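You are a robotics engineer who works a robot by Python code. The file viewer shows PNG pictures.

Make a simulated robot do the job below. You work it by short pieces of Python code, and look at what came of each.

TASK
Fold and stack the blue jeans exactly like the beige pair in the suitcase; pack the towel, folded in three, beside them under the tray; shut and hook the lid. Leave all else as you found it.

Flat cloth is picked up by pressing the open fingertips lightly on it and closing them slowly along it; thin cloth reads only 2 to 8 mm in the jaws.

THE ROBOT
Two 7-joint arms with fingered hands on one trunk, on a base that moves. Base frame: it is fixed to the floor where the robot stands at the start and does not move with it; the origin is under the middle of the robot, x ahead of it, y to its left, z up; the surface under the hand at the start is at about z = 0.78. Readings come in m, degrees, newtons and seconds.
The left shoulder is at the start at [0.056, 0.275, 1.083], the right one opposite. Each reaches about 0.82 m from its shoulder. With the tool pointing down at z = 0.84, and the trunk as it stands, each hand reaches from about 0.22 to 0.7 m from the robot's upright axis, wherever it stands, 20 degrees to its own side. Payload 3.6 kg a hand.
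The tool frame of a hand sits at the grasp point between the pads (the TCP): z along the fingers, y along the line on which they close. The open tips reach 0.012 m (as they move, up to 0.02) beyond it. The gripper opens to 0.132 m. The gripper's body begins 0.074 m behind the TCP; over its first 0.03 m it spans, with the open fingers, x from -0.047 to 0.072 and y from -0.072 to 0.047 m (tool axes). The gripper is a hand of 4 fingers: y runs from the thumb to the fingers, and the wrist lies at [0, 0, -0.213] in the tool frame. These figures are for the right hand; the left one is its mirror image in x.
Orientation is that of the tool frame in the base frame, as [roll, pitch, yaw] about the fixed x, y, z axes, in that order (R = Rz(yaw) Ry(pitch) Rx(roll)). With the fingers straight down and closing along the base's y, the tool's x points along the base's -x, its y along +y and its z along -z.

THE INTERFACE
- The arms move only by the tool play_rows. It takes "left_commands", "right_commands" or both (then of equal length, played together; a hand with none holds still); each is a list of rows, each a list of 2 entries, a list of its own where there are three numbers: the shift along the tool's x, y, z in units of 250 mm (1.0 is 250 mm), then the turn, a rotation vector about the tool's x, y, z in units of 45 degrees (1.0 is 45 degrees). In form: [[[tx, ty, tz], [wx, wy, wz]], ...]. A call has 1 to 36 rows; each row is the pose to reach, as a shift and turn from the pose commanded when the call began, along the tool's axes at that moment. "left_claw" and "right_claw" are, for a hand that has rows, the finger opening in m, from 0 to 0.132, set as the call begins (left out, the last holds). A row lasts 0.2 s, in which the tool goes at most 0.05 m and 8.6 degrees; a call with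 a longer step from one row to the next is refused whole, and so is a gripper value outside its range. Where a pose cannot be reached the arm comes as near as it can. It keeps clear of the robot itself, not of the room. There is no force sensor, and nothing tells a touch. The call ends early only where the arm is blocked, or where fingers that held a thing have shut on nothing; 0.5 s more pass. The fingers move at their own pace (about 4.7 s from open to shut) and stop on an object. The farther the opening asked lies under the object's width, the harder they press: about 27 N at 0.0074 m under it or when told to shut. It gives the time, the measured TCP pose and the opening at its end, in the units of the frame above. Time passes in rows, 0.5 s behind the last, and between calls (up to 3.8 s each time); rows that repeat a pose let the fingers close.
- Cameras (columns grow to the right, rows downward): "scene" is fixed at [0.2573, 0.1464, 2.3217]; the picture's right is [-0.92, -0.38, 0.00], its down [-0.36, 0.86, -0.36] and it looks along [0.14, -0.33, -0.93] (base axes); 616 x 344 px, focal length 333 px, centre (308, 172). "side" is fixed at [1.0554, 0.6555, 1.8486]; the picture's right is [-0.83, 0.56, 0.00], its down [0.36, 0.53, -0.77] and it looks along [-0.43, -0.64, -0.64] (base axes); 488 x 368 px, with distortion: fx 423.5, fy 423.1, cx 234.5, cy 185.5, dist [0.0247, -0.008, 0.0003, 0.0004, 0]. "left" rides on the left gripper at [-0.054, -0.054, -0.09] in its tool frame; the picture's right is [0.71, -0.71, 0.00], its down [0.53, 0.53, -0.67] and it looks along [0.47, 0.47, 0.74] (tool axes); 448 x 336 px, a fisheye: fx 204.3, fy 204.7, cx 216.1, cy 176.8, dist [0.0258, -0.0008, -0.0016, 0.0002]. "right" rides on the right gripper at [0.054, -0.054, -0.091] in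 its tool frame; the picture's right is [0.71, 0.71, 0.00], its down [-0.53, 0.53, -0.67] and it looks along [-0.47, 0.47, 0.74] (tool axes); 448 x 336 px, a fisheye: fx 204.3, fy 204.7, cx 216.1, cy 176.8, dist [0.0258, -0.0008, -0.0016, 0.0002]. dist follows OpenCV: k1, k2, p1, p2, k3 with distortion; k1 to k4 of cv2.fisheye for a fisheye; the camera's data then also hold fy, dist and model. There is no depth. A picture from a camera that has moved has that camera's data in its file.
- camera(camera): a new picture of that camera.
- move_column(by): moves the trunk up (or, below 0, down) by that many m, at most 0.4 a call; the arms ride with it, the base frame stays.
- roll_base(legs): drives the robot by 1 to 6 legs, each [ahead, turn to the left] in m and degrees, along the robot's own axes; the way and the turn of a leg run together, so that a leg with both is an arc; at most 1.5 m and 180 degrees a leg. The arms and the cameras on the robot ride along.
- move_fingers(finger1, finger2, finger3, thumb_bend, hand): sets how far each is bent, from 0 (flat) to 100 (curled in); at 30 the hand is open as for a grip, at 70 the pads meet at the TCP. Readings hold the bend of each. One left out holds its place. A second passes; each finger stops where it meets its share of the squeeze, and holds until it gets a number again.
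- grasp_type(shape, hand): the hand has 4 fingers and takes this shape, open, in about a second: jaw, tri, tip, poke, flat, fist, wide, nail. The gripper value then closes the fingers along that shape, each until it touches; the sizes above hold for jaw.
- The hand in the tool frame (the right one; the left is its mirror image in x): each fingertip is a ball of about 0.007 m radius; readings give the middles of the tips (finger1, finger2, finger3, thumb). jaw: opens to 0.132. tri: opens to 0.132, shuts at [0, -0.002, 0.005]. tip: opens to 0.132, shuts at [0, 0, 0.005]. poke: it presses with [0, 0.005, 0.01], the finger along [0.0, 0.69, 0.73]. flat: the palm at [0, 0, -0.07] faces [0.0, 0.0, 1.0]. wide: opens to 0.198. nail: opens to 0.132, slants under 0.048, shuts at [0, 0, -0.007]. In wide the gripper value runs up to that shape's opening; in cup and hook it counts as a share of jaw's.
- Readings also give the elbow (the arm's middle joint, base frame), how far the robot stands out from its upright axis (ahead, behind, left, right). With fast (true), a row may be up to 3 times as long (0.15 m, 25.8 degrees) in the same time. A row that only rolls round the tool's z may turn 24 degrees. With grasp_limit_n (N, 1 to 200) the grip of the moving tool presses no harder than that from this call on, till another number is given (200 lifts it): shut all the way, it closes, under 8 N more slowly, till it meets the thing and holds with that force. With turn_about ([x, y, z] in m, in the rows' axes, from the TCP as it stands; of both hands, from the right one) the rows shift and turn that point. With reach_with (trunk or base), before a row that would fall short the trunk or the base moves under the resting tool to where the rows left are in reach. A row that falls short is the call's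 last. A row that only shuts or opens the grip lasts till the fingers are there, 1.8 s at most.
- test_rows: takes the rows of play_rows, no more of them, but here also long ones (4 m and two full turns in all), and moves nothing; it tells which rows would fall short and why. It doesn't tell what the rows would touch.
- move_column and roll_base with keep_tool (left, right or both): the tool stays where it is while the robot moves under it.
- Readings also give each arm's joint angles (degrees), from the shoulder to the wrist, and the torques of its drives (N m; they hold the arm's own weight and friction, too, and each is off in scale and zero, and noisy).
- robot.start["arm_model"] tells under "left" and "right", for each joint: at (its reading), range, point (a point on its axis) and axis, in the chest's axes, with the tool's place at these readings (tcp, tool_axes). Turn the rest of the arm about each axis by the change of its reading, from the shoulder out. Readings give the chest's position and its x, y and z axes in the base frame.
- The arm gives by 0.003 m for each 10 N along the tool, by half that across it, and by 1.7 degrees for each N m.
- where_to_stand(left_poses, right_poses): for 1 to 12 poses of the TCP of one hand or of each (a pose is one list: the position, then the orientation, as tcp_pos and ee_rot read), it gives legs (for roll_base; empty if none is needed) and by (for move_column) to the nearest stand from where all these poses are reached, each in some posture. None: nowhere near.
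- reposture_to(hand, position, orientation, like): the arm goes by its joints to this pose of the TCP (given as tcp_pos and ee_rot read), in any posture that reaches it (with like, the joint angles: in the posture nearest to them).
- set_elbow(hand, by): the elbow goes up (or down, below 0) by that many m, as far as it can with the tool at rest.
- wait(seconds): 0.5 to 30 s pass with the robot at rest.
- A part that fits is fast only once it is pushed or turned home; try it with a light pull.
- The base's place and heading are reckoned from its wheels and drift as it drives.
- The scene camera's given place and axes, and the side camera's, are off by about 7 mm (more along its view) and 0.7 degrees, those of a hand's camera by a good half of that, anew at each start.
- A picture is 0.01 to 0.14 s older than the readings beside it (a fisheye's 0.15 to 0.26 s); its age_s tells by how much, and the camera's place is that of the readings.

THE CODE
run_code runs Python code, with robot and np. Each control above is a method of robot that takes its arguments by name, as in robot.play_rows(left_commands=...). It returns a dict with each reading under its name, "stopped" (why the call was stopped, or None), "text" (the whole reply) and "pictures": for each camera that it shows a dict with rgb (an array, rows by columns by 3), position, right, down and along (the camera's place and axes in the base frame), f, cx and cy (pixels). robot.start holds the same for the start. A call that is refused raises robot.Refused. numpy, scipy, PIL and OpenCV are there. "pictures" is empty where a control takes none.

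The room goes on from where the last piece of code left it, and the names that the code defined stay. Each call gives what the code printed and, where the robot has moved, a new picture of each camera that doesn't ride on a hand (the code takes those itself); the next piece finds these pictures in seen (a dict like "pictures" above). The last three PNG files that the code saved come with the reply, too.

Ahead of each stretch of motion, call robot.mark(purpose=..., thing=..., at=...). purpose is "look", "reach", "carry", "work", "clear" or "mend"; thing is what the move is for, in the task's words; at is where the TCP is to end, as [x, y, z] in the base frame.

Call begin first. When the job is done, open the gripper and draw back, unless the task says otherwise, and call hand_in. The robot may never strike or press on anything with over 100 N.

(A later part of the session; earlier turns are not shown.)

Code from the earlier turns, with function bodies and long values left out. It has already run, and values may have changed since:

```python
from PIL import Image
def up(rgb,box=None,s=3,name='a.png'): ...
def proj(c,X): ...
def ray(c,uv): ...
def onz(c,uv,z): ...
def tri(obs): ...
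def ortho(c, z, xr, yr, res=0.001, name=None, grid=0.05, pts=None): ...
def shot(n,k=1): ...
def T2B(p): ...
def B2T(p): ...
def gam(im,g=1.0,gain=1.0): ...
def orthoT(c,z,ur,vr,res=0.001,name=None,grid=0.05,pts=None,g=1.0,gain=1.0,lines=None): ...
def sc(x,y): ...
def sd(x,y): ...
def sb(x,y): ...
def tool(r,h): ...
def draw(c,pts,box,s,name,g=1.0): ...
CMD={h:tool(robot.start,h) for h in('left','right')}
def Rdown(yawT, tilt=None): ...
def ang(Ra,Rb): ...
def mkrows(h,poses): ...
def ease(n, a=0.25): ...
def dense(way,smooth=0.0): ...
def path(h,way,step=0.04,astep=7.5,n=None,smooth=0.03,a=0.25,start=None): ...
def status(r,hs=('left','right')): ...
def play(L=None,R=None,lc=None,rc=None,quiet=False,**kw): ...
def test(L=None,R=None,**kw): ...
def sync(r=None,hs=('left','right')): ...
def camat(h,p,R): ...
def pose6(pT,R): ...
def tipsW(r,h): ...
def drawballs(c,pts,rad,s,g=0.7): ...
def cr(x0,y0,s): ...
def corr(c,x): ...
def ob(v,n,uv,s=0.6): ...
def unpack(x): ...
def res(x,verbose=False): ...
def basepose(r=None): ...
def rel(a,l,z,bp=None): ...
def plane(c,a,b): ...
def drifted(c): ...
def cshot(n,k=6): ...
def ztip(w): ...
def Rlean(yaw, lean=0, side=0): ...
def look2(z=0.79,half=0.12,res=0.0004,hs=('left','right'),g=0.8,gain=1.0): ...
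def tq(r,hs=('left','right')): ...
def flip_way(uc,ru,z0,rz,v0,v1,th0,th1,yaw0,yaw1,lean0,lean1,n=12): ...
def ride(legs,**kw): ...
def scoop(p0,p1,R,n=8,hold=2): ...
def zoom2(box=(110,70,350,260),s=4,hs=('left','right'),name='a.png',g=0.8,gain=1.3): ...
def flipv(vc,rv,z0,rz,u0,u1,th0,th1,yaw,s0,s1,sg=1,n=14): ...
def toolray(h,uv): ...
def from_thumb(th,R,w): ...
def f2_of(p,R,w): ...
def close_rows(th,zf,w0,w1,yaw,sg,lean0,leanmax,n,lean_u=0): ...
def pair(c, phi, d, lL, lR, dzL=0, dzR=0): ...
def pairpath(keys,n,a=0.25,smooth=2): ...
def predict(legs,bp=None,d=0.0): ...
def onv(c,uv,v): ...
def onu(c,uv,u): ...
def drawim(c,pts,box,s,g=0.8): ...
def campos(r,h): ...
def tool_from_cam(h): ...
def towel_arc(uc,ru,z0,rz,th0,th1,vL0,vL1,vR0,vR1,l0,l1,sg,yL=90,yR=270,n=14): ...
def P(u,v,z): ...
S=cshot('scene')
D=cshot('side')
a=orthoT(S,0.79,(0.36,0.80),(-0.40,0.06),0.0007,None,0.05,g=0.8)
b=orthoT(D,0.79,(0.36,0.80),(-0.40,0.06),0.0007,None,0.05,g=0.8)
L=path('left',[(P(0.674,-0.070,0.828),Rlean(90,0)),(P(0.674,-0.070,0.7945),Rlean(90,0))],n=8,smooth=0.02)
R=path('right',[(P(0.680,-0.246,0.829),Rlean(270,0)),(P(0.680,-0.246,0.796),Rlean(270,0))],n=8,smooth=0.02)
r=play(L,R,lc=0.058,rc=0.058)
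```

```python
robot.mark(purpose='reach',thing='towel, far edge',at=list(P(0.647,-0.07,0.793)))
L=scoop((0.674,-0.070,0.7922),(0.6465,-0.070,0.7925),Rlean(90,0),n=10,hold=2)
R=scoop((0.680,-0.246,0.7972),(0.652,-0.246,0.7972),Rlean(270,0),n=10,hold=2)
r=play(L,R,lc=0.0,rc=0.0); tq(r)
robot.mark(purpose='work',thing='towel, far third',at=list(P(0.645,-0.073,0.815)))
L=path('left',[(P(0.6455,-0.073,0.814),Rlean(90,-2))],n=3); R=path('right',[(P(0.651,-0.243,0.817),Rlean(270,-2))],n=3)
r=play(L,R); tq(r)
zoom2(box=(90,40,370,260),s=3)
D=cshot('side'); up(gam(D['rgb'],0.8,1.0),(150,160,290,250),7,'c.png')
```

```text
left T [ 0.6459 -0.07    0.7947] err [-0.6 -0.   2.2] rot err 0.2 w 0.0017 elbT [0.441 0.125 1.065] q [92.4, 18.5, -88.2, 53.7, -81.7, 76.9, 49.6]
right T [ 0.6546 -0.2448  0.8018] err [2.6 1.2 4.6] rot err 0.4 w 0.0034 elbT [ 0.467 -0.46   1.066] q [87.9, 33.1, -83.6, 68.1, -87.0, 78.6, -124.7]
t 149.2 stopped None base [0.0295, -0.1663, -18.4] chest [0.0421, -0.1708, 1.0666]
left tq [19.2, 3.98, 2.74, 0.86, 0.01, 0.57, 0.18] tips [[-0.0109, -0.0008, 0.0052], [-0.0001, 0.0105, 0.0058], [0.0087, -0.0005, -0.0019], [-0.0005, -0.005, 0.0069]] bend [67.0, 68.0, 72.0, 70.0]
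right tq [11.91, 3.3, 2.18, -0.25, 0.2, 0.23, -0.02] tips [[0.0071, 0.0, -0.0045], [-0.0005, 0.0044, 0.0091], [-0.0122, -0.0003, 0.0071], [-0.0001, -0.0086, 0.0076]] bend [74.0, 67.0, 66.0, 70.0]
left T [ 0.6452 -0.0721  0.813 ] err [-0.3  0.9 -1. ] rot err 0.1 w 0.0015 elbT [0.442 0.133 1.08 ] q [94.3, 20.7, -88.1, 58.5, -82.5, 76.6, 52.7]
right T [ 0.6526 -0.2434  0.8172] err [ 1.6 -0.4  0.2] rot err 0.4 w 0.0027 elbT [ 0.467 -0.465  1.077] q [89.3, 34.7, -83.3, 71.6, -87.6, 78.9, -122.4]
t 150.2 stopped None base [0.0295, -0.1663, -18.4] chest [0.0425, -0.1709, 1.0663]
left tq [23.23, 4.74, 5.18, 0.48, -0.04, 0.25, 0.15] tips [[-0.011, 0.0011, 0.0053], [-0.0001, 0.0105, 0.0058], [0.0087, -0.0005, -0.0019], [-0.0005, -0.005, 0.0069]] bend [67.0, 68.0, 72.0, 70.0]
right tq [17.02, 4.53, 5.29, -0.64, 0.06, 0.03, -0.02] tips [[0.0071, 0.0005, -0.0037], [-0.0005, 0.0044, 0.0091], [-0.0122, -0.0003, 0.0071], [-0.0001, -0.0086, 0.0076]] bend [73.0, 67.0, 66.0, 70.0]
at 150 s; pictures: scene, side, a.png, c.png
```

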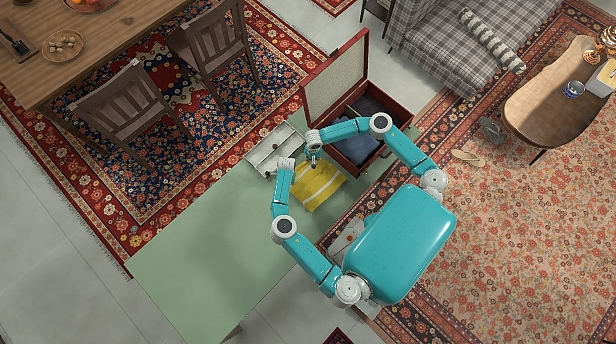

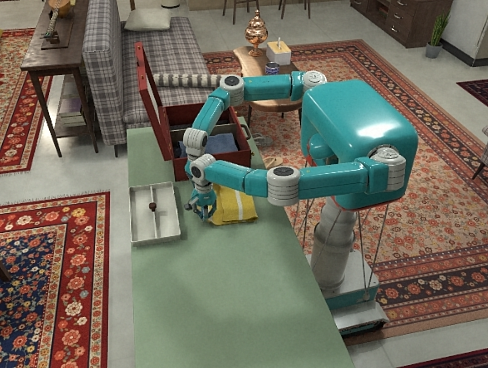

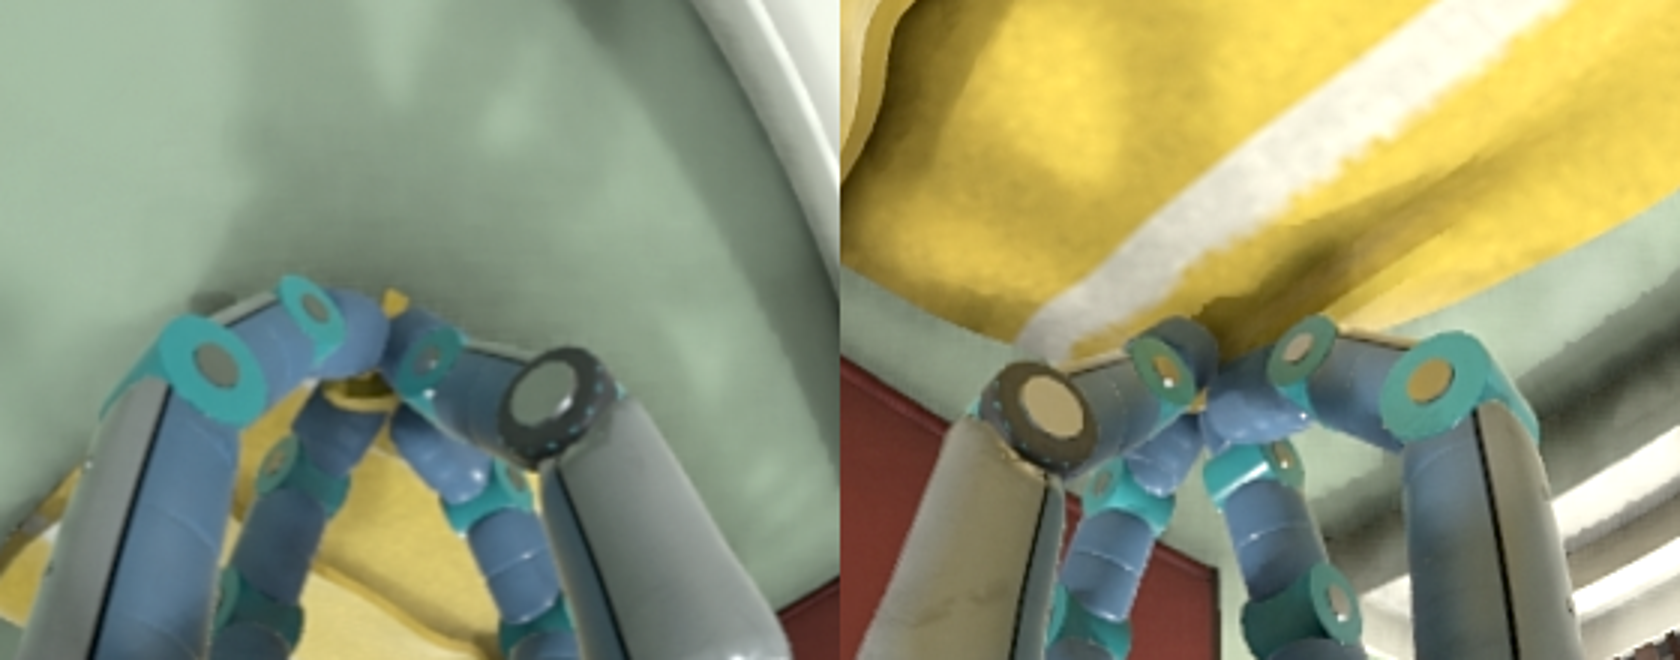

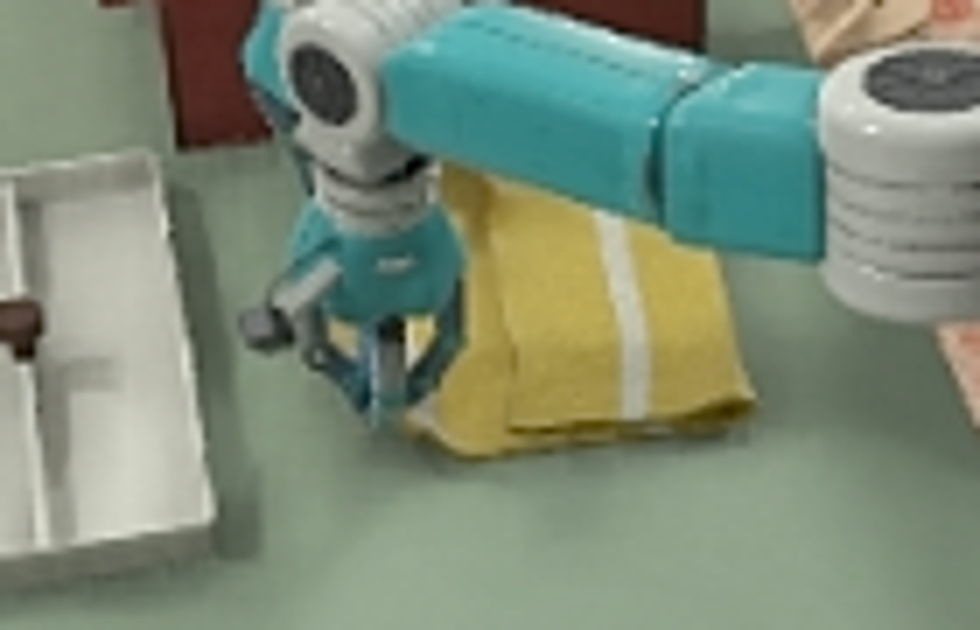

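```python
robot.mark(purpose='work',thing='towel, far third',at=list(P(0.525,-0.071,0.824)))
WL,WR=towel_arc(0.585,0.0605,0.814,0.046,8,160,-0.073,-0.072,-0.243,-0.245,-3,-28,-1)
WR=[(p+T2B([0.006,0,0.002]),R_) for p,R_ in WR]
print(B2T(WL[0][0]),B2T(WL[-1][0]),B2T(WR[-1][0]))
L=path('left',WL,n=11,smooth=0.005); R=path('right',WR,n=11,smooth=0.005)
t=test(L,R)
if 'every row is in reach' in t['text']:
    r=play(L,R)
    S=cshot('scene'); D=cshot('side')
    a=orthoT(S,0.80,(0.36,0.80),(-0.40,0.06),0.0007,None,0.05,g=0.8)
    b=orthoT(D,0.80,(0.36,0.80),(-0.40,0.06),0.0007,None,0.05,g=0.8)
    Image.fromarray(np.hstack([a,b])).save('c.png')
    look2(z=0.80,half=0.14,res=0.0005)
```

```text
[ 0.6423 -0.0729  0.8289] [ 0.5281 -0.072   0.8297] [ 0.5341 -0.245   0.8317]
every row is in reach
left fingertips at the last pose, as now bent (base frame): [[0.471, -0.252, 0.824], [0.46, -0.258, 0.819], [0.461, -0.268, 0.831], [0.472, -0.263, 0.826]]
right fingertips at the last pose, as now bent (base frame): [[0.409, -0.417, 0.836], [0.415, -0.427, 0.826], [0.407, -0.436, 0.826], [0.404, -0.422, 0.822]]
left T [ 0.5278 -0.072   0.8289] err [-0.3  0.  -0.8] rot err 0.2 w 0.0015 elbT [0.432 0.193 1.132] q [100.5, 33.7, -97.1, 115.7, -118.9, 72.0, 108.5]
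right T [ 0.5354 -0.2454  0.8322] err [ 1.3 -0.4  0.5] rot err 0.3 w 0.0026 elbT [ 0.452 -0.519  1.107] q [91.8, 46.0, -91.2, 124.1, -122.8, 79.1, -73.0]
t 152.9 stopped None base [0.0295, -0.1663, -18.4] chest [0.0424, -0.1708, 1.0679]
at 153 s; pictures: scene, side, c.png, a.png, b.png
```

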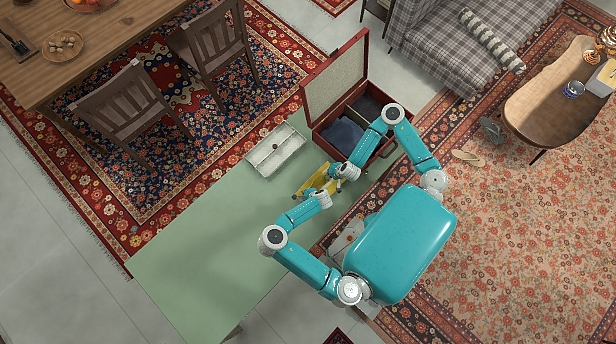

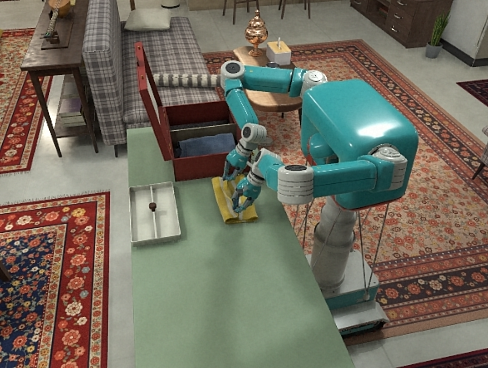

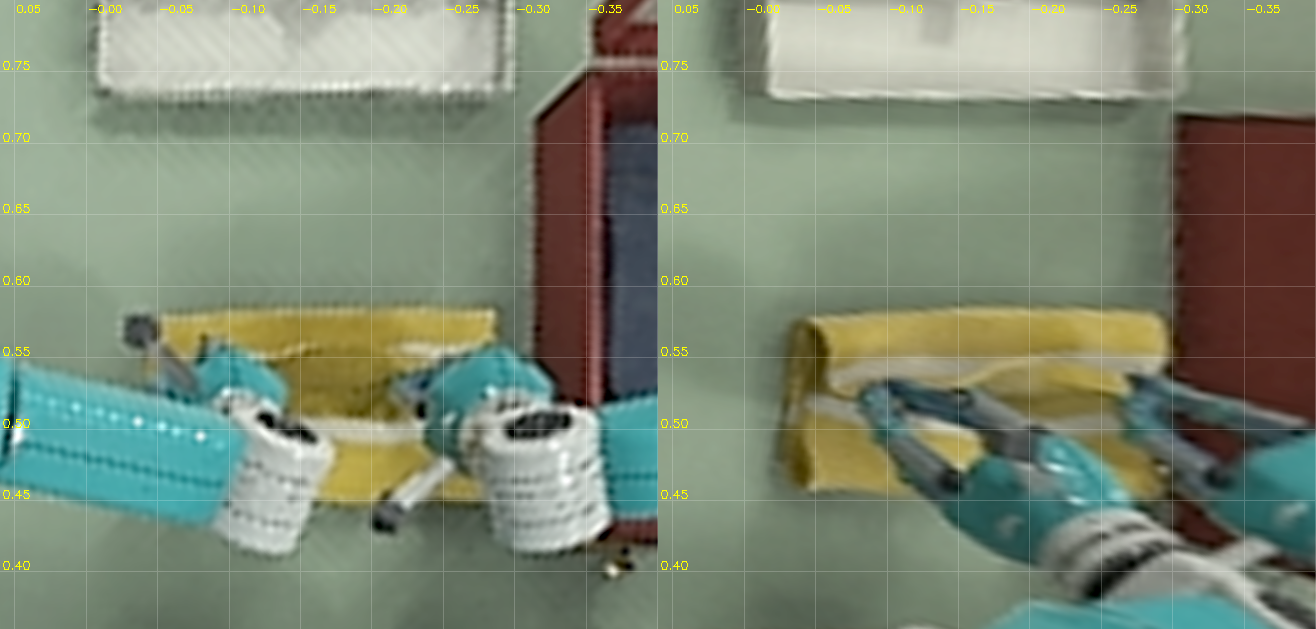

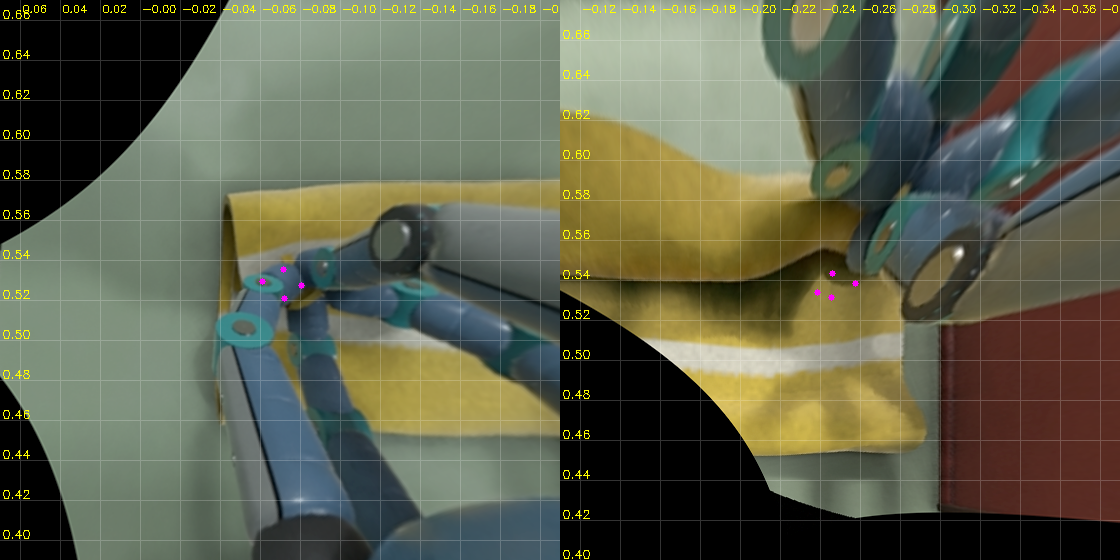

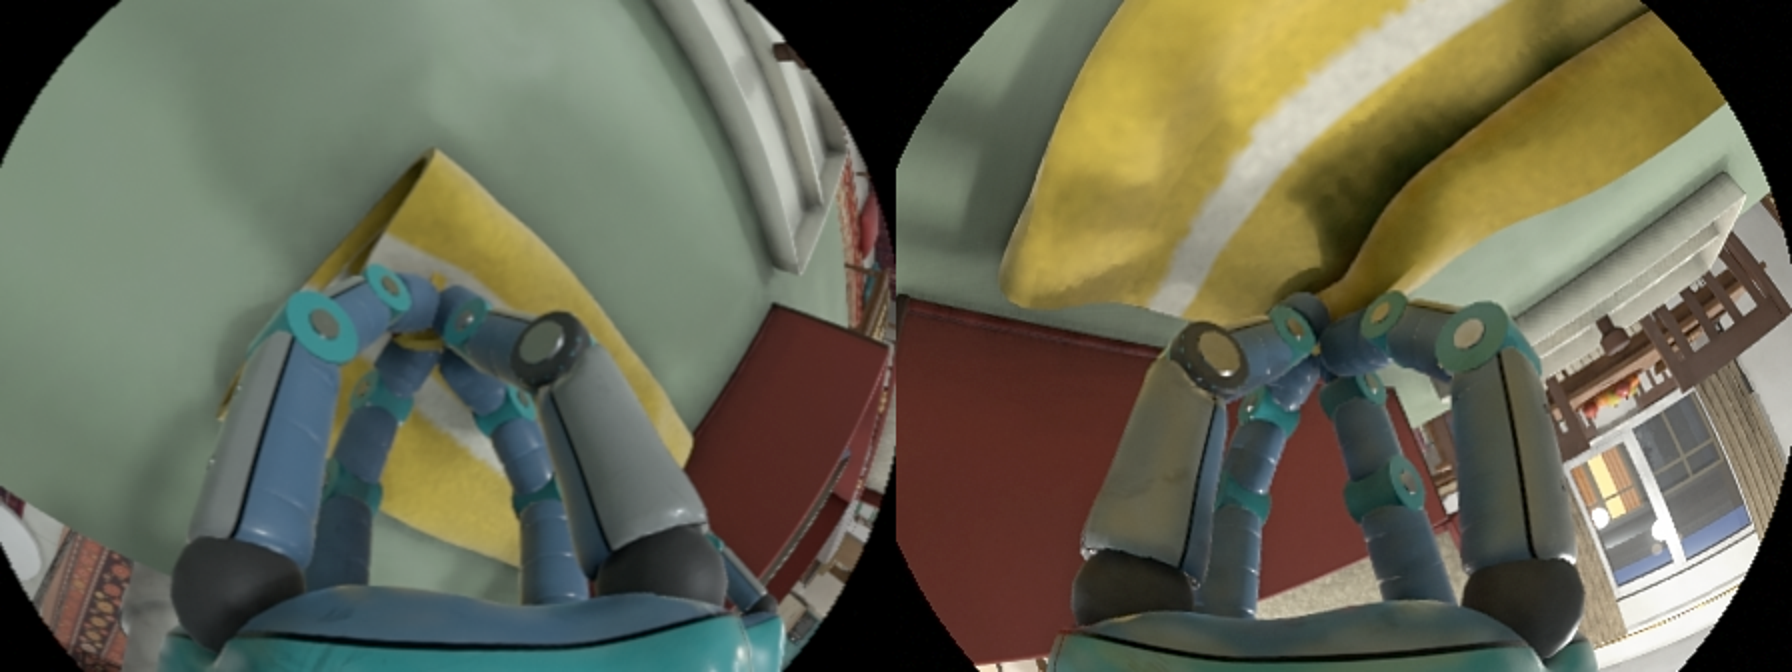

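```python
L=path('left',[(P(0.518,-0.071,0.827),Rlean(90,-30)),(P(0.510,-0.070,0.821),Rlean(90,-30))],n=4,smooth=0.005)
R=path('right',[(P(0.522,-0.246,0.829),Rlean(270,-30)),(P(0.512,-0.247,0.823),Rlean(270,-30))],n=4,smooth=0.005)
t=test(L,R)
def views(z=0.80,ur=(0.36,0.80),vr=(-0.40,0.06),res=0.0007,g=0.8,gain=1.0,name='c.png'):
    global S,D
    S=cshot('scene'); D=cshot('side')
    a=orthoT(S,z,ur,vr,res,None,0.05,g=g,gain=gain); b=orthoT(D,z,ur,vr,res,None,0.05,g=g,gain=gain)
    Image.fromarray(np.hstack([a,b])).save(name)
if 'every row is in reach' in t['text']:
    r=play(L,R); views(); look2(z=0.80,half=0.14,res=0.0005)
    L2=path('left',[(P(0.48,-0.071,0.821),Rlean(90,-20)),(P(0.445,-0.071,0.826),Rlean(90,-10))],n=6)
    R2=path('right',[(P(0.48,-0.246,0.823),Rlean(270,-20)),(P(0.445,-0.246,0.828),Rlean(270,-10))],n=6)
    test(L2,R2)
```

```text
every row is in reach
left fingertips at the last pose, as now bent (base frame): [[0.455, -0.243, 0.816], [0.443, -0.249, 0.811], [0.445, -0.26, 0.822], [0.456, -0.254, 0.817]]
right fingertips at the last pose, as now bent (base frame): [[0.387, -0.411, 0.827], [0.394, -0.421, 0.818], [0.385, -0.43, 0.817], [0.383, -0.416, 0.813]]
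left T [ 0.509  -0.0699  0.8202] err [-1.   0.1 -0.8] rot err 0.4 w 0.0015 elbT [0.433 0.189 1.129] q [100.7, 33.1, -98.9, 120.1, -122.8, 73.7, 114.3]
right T [ 0.5133 -0.2469  0.8234] err [1.3 0.1 0.4] rot err 0.2 w 0.0026 elbT [ 0.454 -0.517  1.098] q [90.8, 45.0, -92.5, 129.0, -127.3, 82.3, -67.4]
t 154.1 stopped None base [0.0295, -0.1664, -18.4] chest [0.0425, -0.171, 1.0664]
every row is in reach
left fingertips at the last pose, as now bent (base frame): [[0.393, -0.22, 0.82], [0.38, -0.225, 0.819], [0.385, -0.237, 0.828], [0.394, -0.231, 0.82]]
right fingertips at the last pose, as now bent (base frame): [[0.327, -0.386, 0.832], [0.33, -0.394, 0.82], [0.321, -0.404, 0.821], [0.318, -0.39, 0.82]]
at 154 s; pictures: scene, side, c.png, a.png, b.png
```

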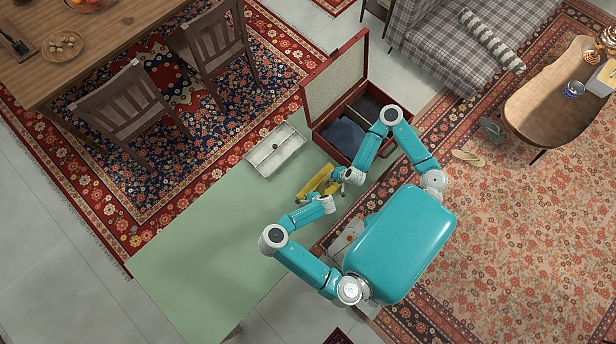

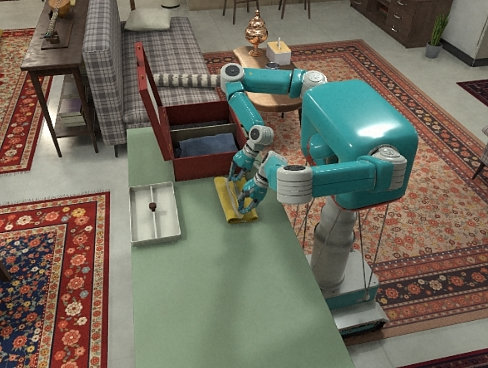

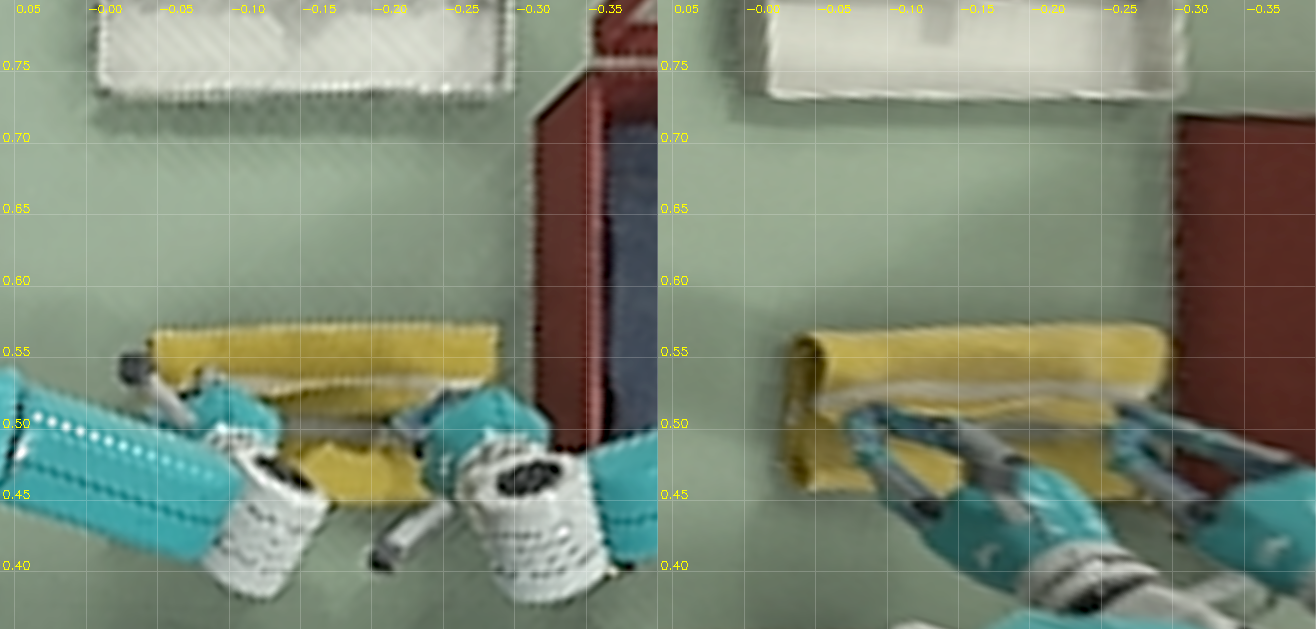

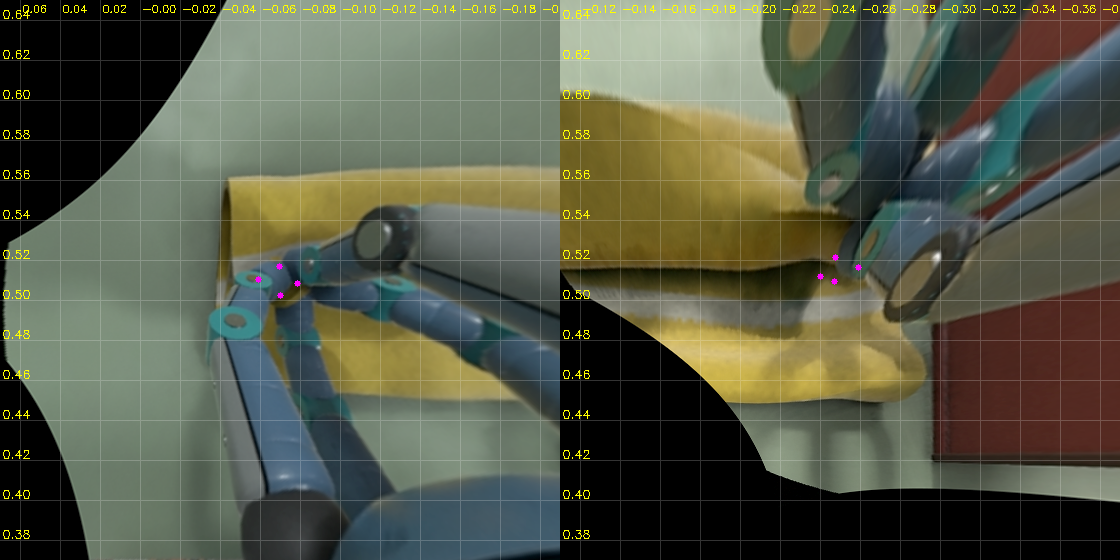

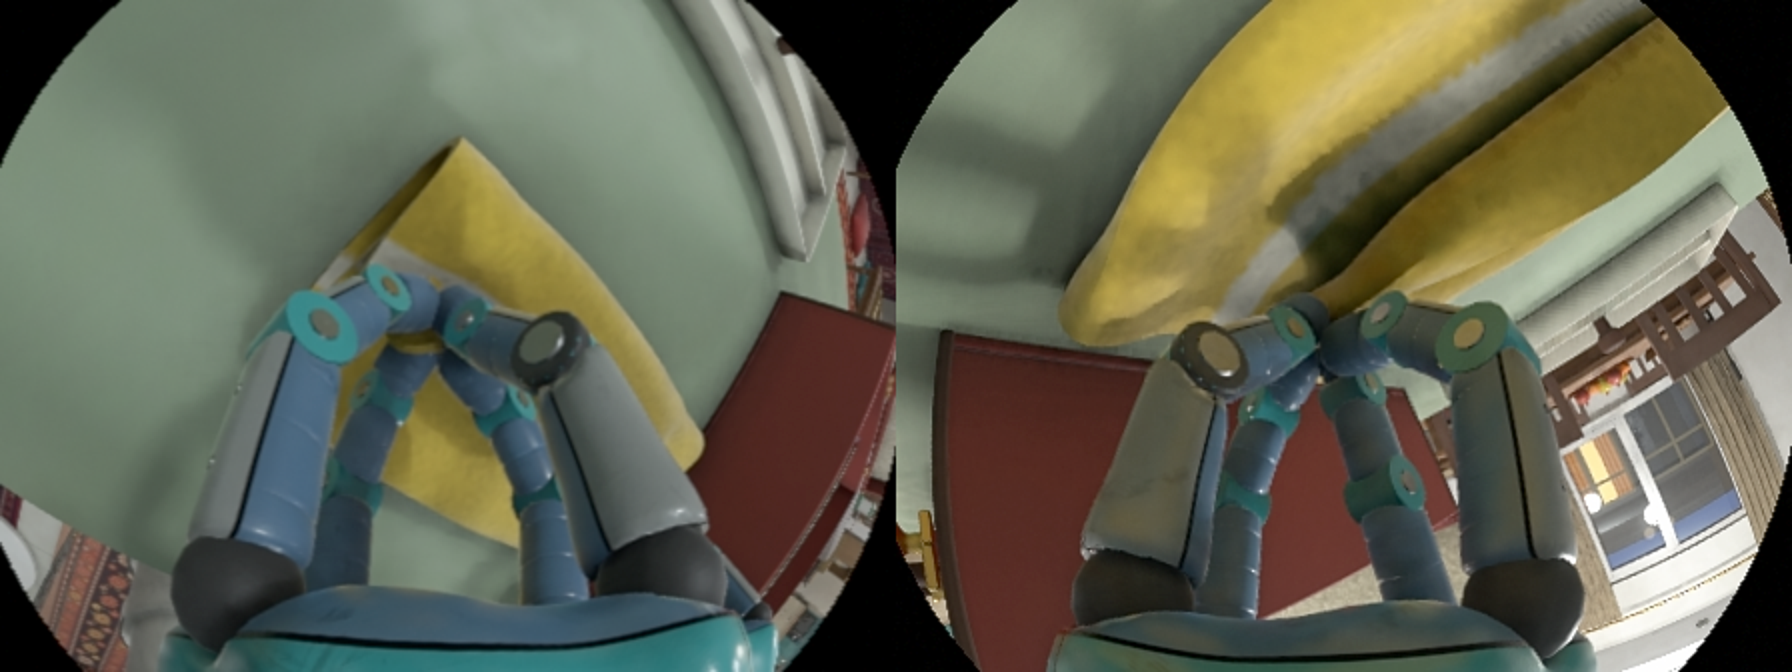

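```python
robot.mark(purpose='clear',thing='towel, far third',at=list(P(0.44,-0.071,0.85)))
L=[CMD['left']]*4+path('left',[(P(0.485,-0.070,0.821),Rlean(90,-21)),(P(0.456,-0.070,0.826),Rlean(90,-10)),(P(0.440,-0.068,0.852),Rlean(90,-3))],n=8,smooth=0.012)
R=[CMD['right']]*4+path('right',[(P(0.487,-0.246,0.823),Rlean(270,-21)),(P(0.458,-0.246,0.828),Rlean(270,-10)),(P(0.442,-0.244,0.854),Rlean(270,-3))],n=8,smooth=0.012)
t=test(L,R)
if 'every row is in reach' in t['text']:
    r=play(L,R,lc=0.034,rc=0.034); views(); look2(z=0.80,half=0.16,res=0.0005)
```

```text
every row is in reach
left fingertips at the last pose, as now bent (base frame): [[0.389, -0.215, 0.846], [0.376, -0.221, 0.846], [0.381, -0.232, 0.854], [0.39, -0.226, 0.845]]
right fingertips at the last pose, as now bent (base frame): [[0.325, -0.383, 0.858], [0.327, -0.391, 0.845], [0.319, -0.401, 0.847], [0.315, -0.386, 0.847]]
left T [ 0.44   -0.0673  0.8516] err [-0.   0.7 -0.4] rot err 0.3 w 0.0352 elbT [0.426 0.21  1.146] q [101.7, 37.8, -89.8, 117.4, -87.4, 72.4, 96.3]
right T [ 0.4434 -0.2441  0.8537] err [ 1.4 -0.1 -0.3] rot err 0.2 w 0.0342 elbT [ 0.447 -0.527  1.121] q [93.4, 48.3, -83.4, 125.9, -91.3, 78.9, -80.5]
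t 157.6 stopped None base [0.0295, -0.1663, -18.4] chest [0.0426, -0.1709, 1.0669]
at 158 s; pictures: scene, side, c.png, a.png, b.png
```

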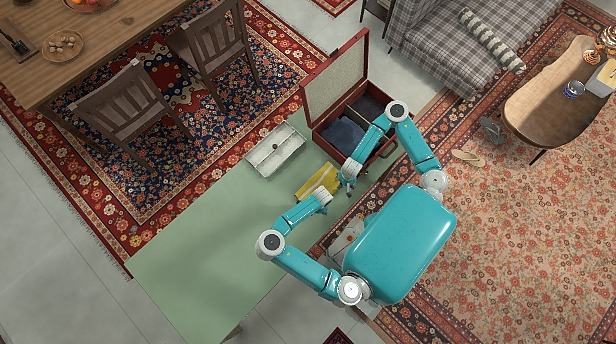

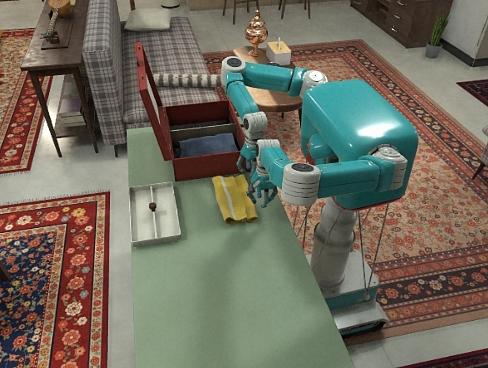

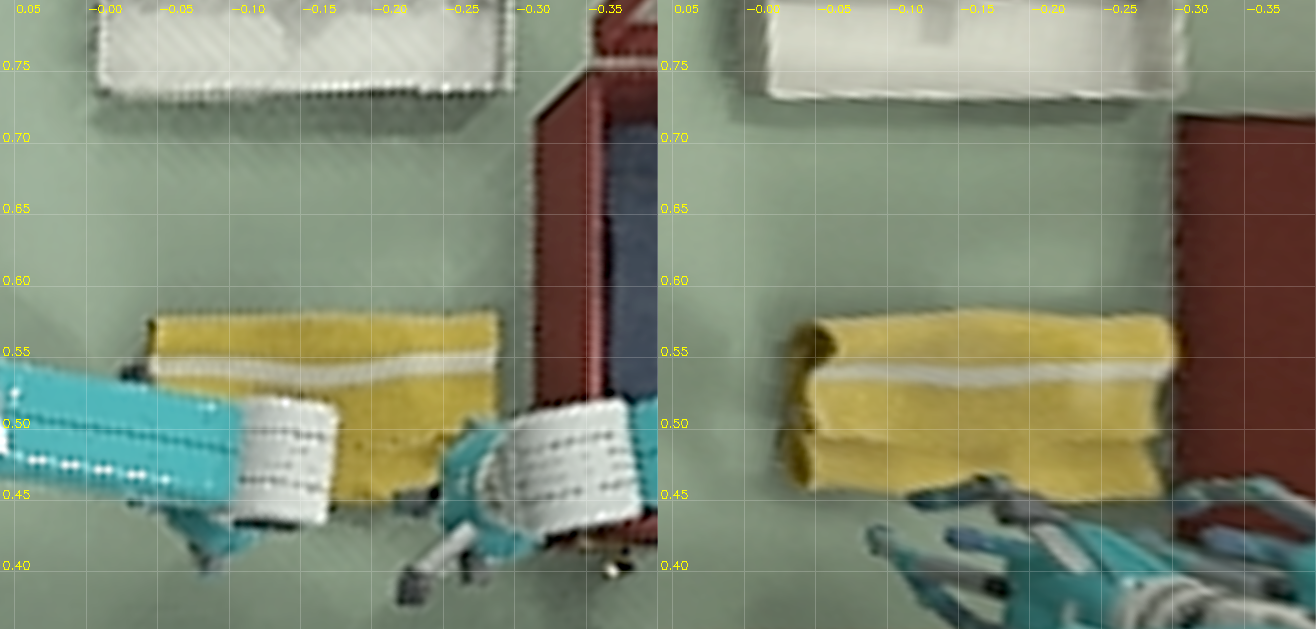

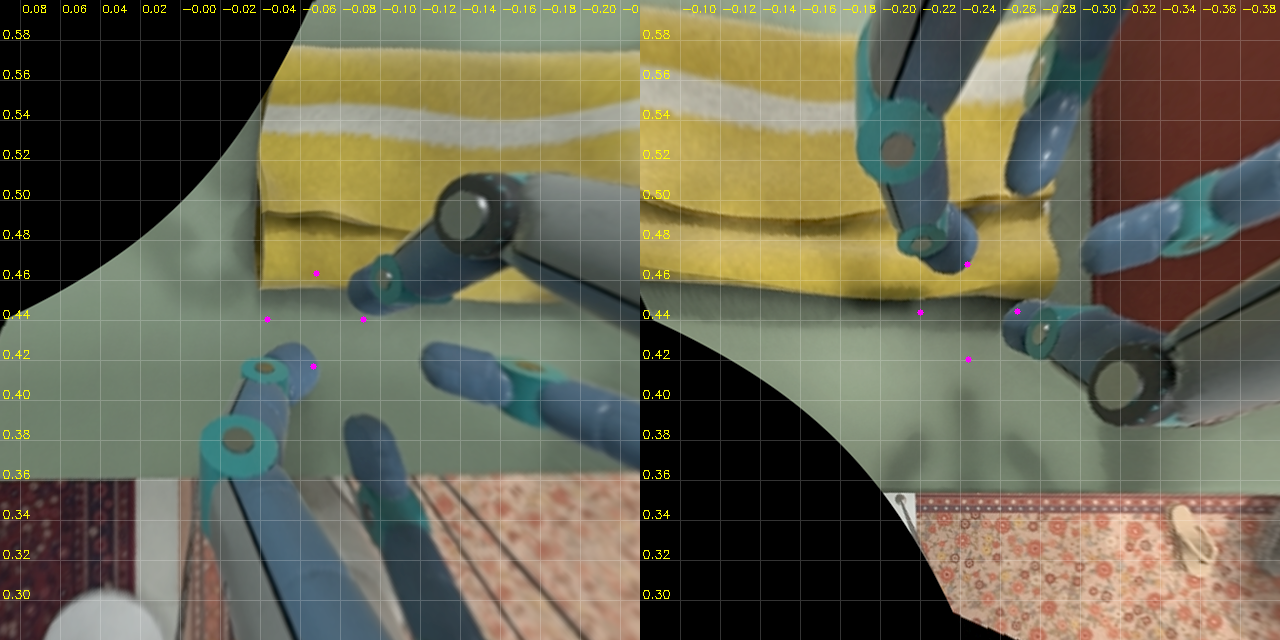

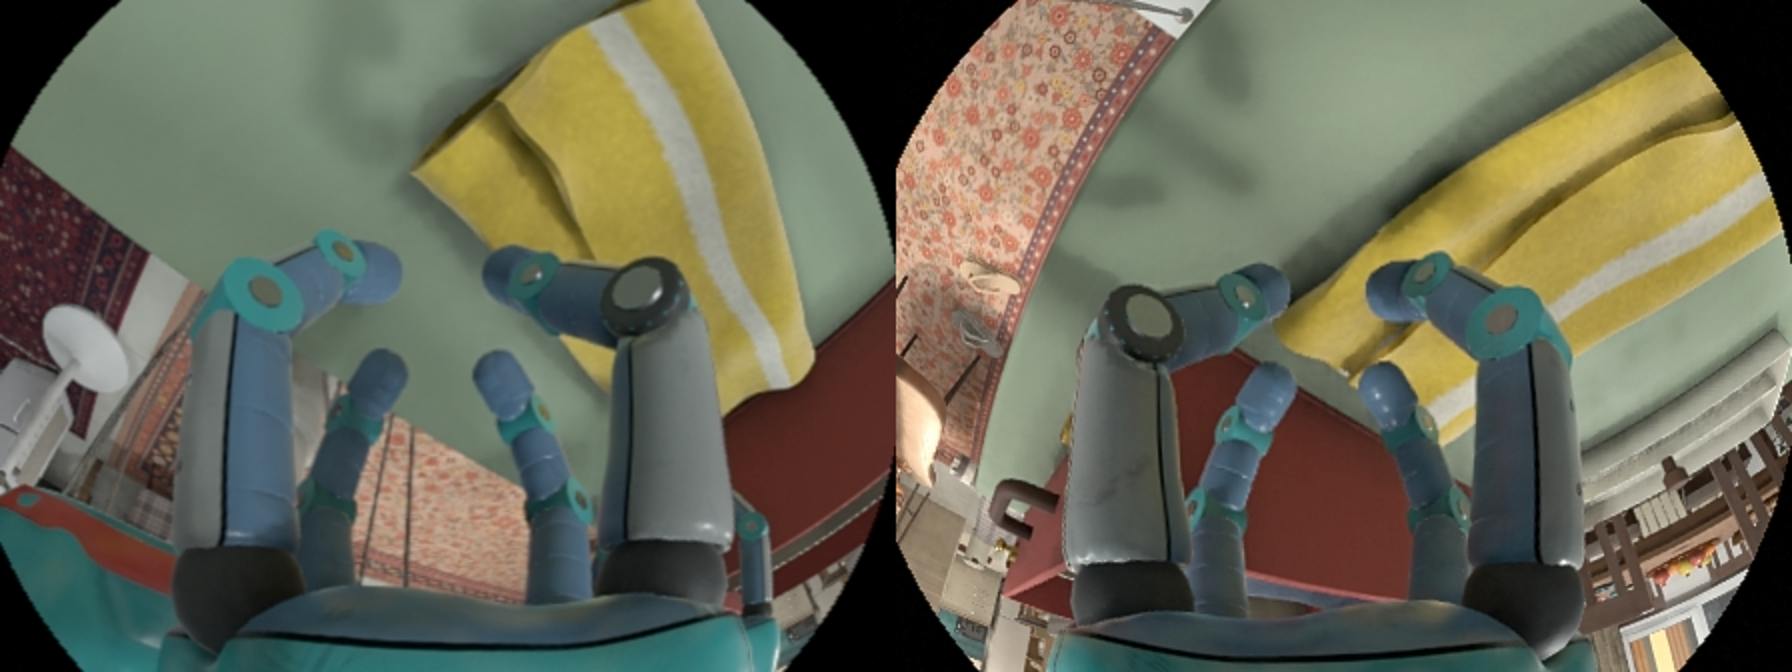

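```python
robot.mark(purpose='work',thing='towel, smooth the top flap',at=list(P(0.50,-0.085,0.802)))
S0,D0=S,D
L=path('left',[(P(0.50,-0.083,0.845),Rlean(90,0)),(P(0.532,-0.088,0.828),Rlean(90,0)),(P(0.532,-0.088,0.8015),Rlean(90,0))],n=8,smooth=0.015)
R=path('right',[(P(0.503,-0.236,0.847),Rlean(270,0)),(P(0.537,-0.232,0.830),Rlean(270,0)),(P(0.537,-0.232,0.804),Rlean(270,0))],n=8,smooth=0.015)
r=play(L,R); tq(r)
views(z=0.797); zoom2(box=(70,30,390,270),s=3)
```

```text
left T [ 0.5315 -0.0877  0.802 ] err [-0.5  0.3  0.5] rot err 0.1 w 0.0353 elbT [0.439 0.173 1.097] q [95.4, 28.5, -91.2, 90.2, -85.4, 72.1, 76.6]
right T [ 0.5385 -0.232   0.8062] err [1.5 0.  2.2] rot err 0.2 w 0.0343 elbT [ 0.459 -0.502  1.082] q [88.2, 41.4, -85.2, 100.3, -90.6, 76.9, -100.6]
t 159.5 stopped None base [0.0295, -0.1663, -18.4] chest [0.042, -0.1709, 1.0673]
left tq [17.86, 3.08, 5.37, 1.94, 0.07, 0.15, 0.18] tips [[-0.024, -0.0001, 0.0052], [-0.0007, 0.0234, 0.005], [0.0241, -0.0001, 0.005], [0.0007, -0.0232, 0.0055]] bend [60.0, 60.0, 60.0, 59.0]
right tq [12.02, 2.26, 3.74, 0.08, -0.01, -0.35, 0.07] tips [[0.0241, 0.0004, 0.0055], [0.0005, 0.0243, 0.0045], [-0.0242, 0.001, 0.0045], [-0.0004, -0.023, 0.0047]] bend [60.0, 60.0, 60.0, 60.0]
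at 160 s; pictures: scene, side, c.png, a.png
```

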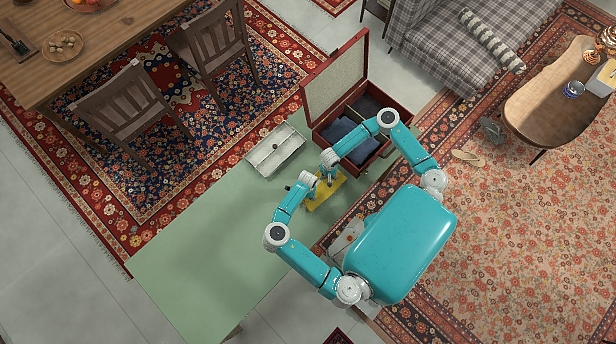

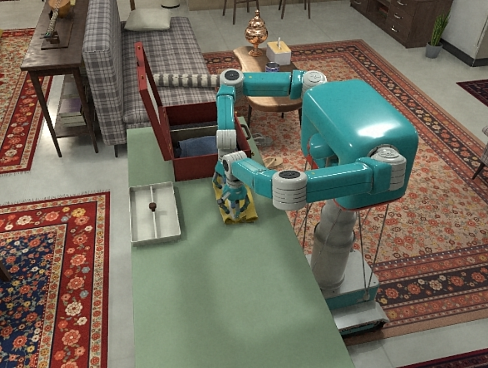

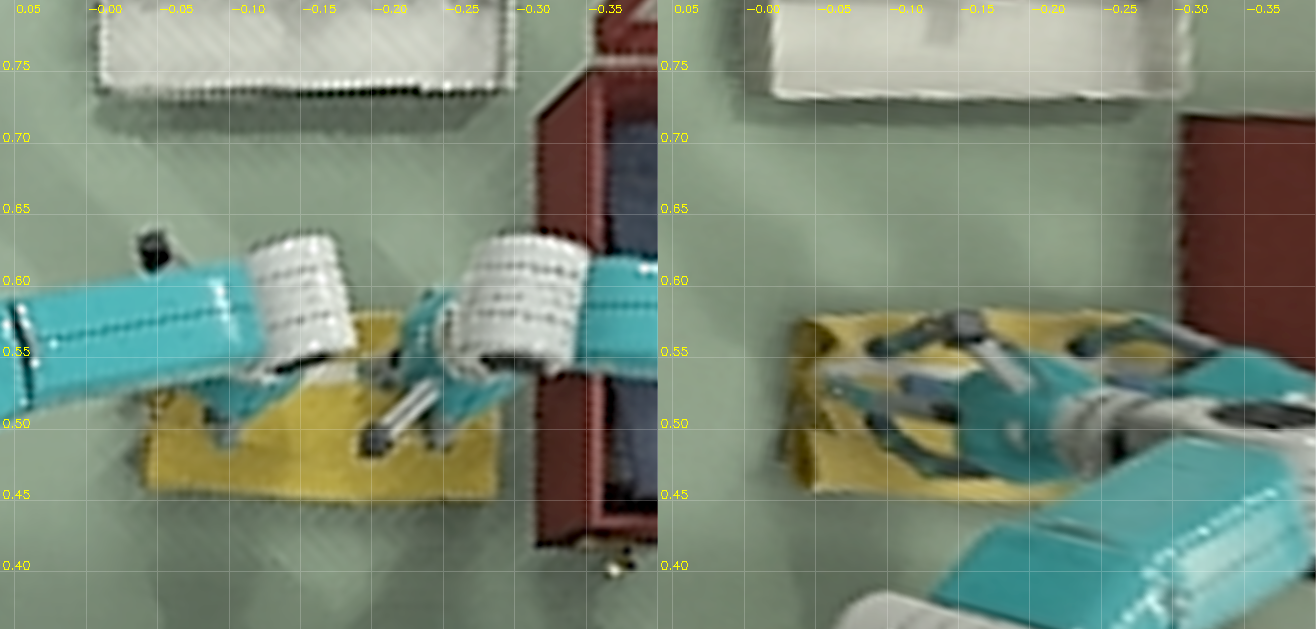

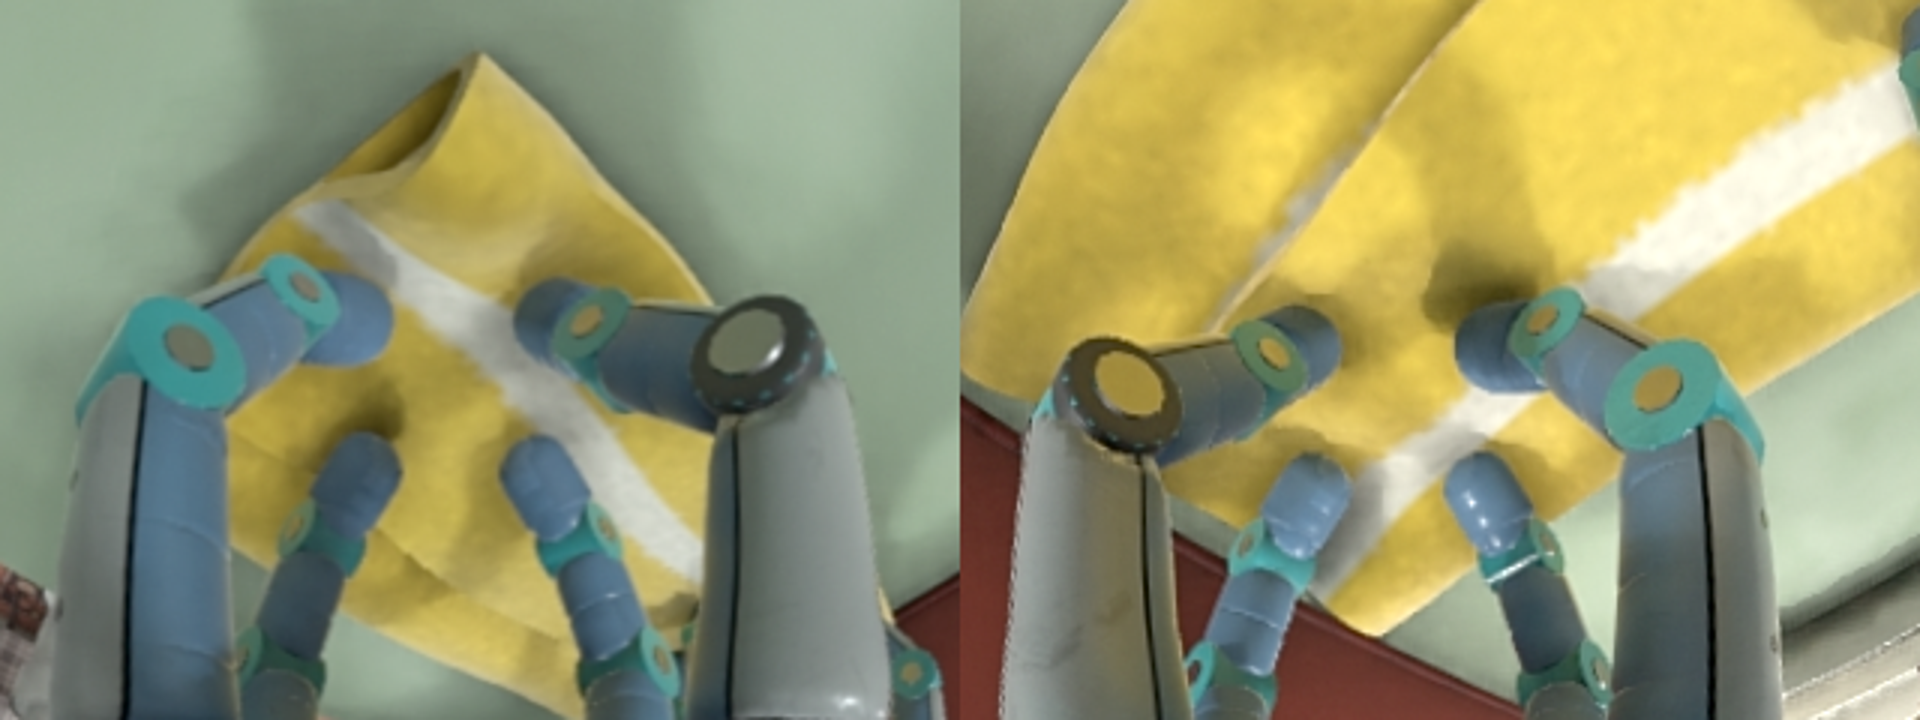

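```python
L=path('left',[(P(0.507,-0.088,0.8015),Rlean(90,0))],n=6)
R=path('right',[(P(0.512,-0.232,0.8045),Rlean(270,0))],n=6)
r=play(L,R); tq(r)
views(z=0.797); zoom2(box=(70,30,390,270),s=3)
```

```text
left T [ 0.5072 -0.0875  0.802 ] err [0.2 0.5 0.5] rot err 0.1 w 0.0351 elbT [0.438 0.18  1.101] q [95.7, 29.8, -91.5, 96.5, -86.8, 71.5, 81.9]
right T [ 0.515  -0.2315  0.8065] err [3.  0.5 2. ] rot err 0.2 w 0.0335 elbT [ 0.457 -0.507  1.084] q [88.1, 42.5, -85.3, 106.2, -92.1, 76.7, -95.6]
t 161.2 stopped None base [0.0295, -0.1663, -18.4] chest [0.0424, -0.171, 1.0672]
left tq [17.64, 2.49, 5.47, 2.0, 0.19, 0.26, 0.18] tips [[-0.024, -0.0001, 0.0052], [-0.0007, 0.0234, 0.005], [0.0241, -0.0001, 0.005], [0.0007, -0.0232, 0.0055]] bend [60.0, 60.0, 60.0, 59.0]
right tq [12.12, 2.72, 3.93, 0.27, 0.42, -0.06, -0.01] tips [[0.0222, 0.0004, 0.0058], [0.0005, 0.0243, 0.0045], [-0.0242, 0.001, 0.0045], [0.0004, -0.0242, 0.0048]] bend [60.0, 60.0, 60.0, 60.0]
at 161 s; pictures: scene, side, c.png, a.png
```

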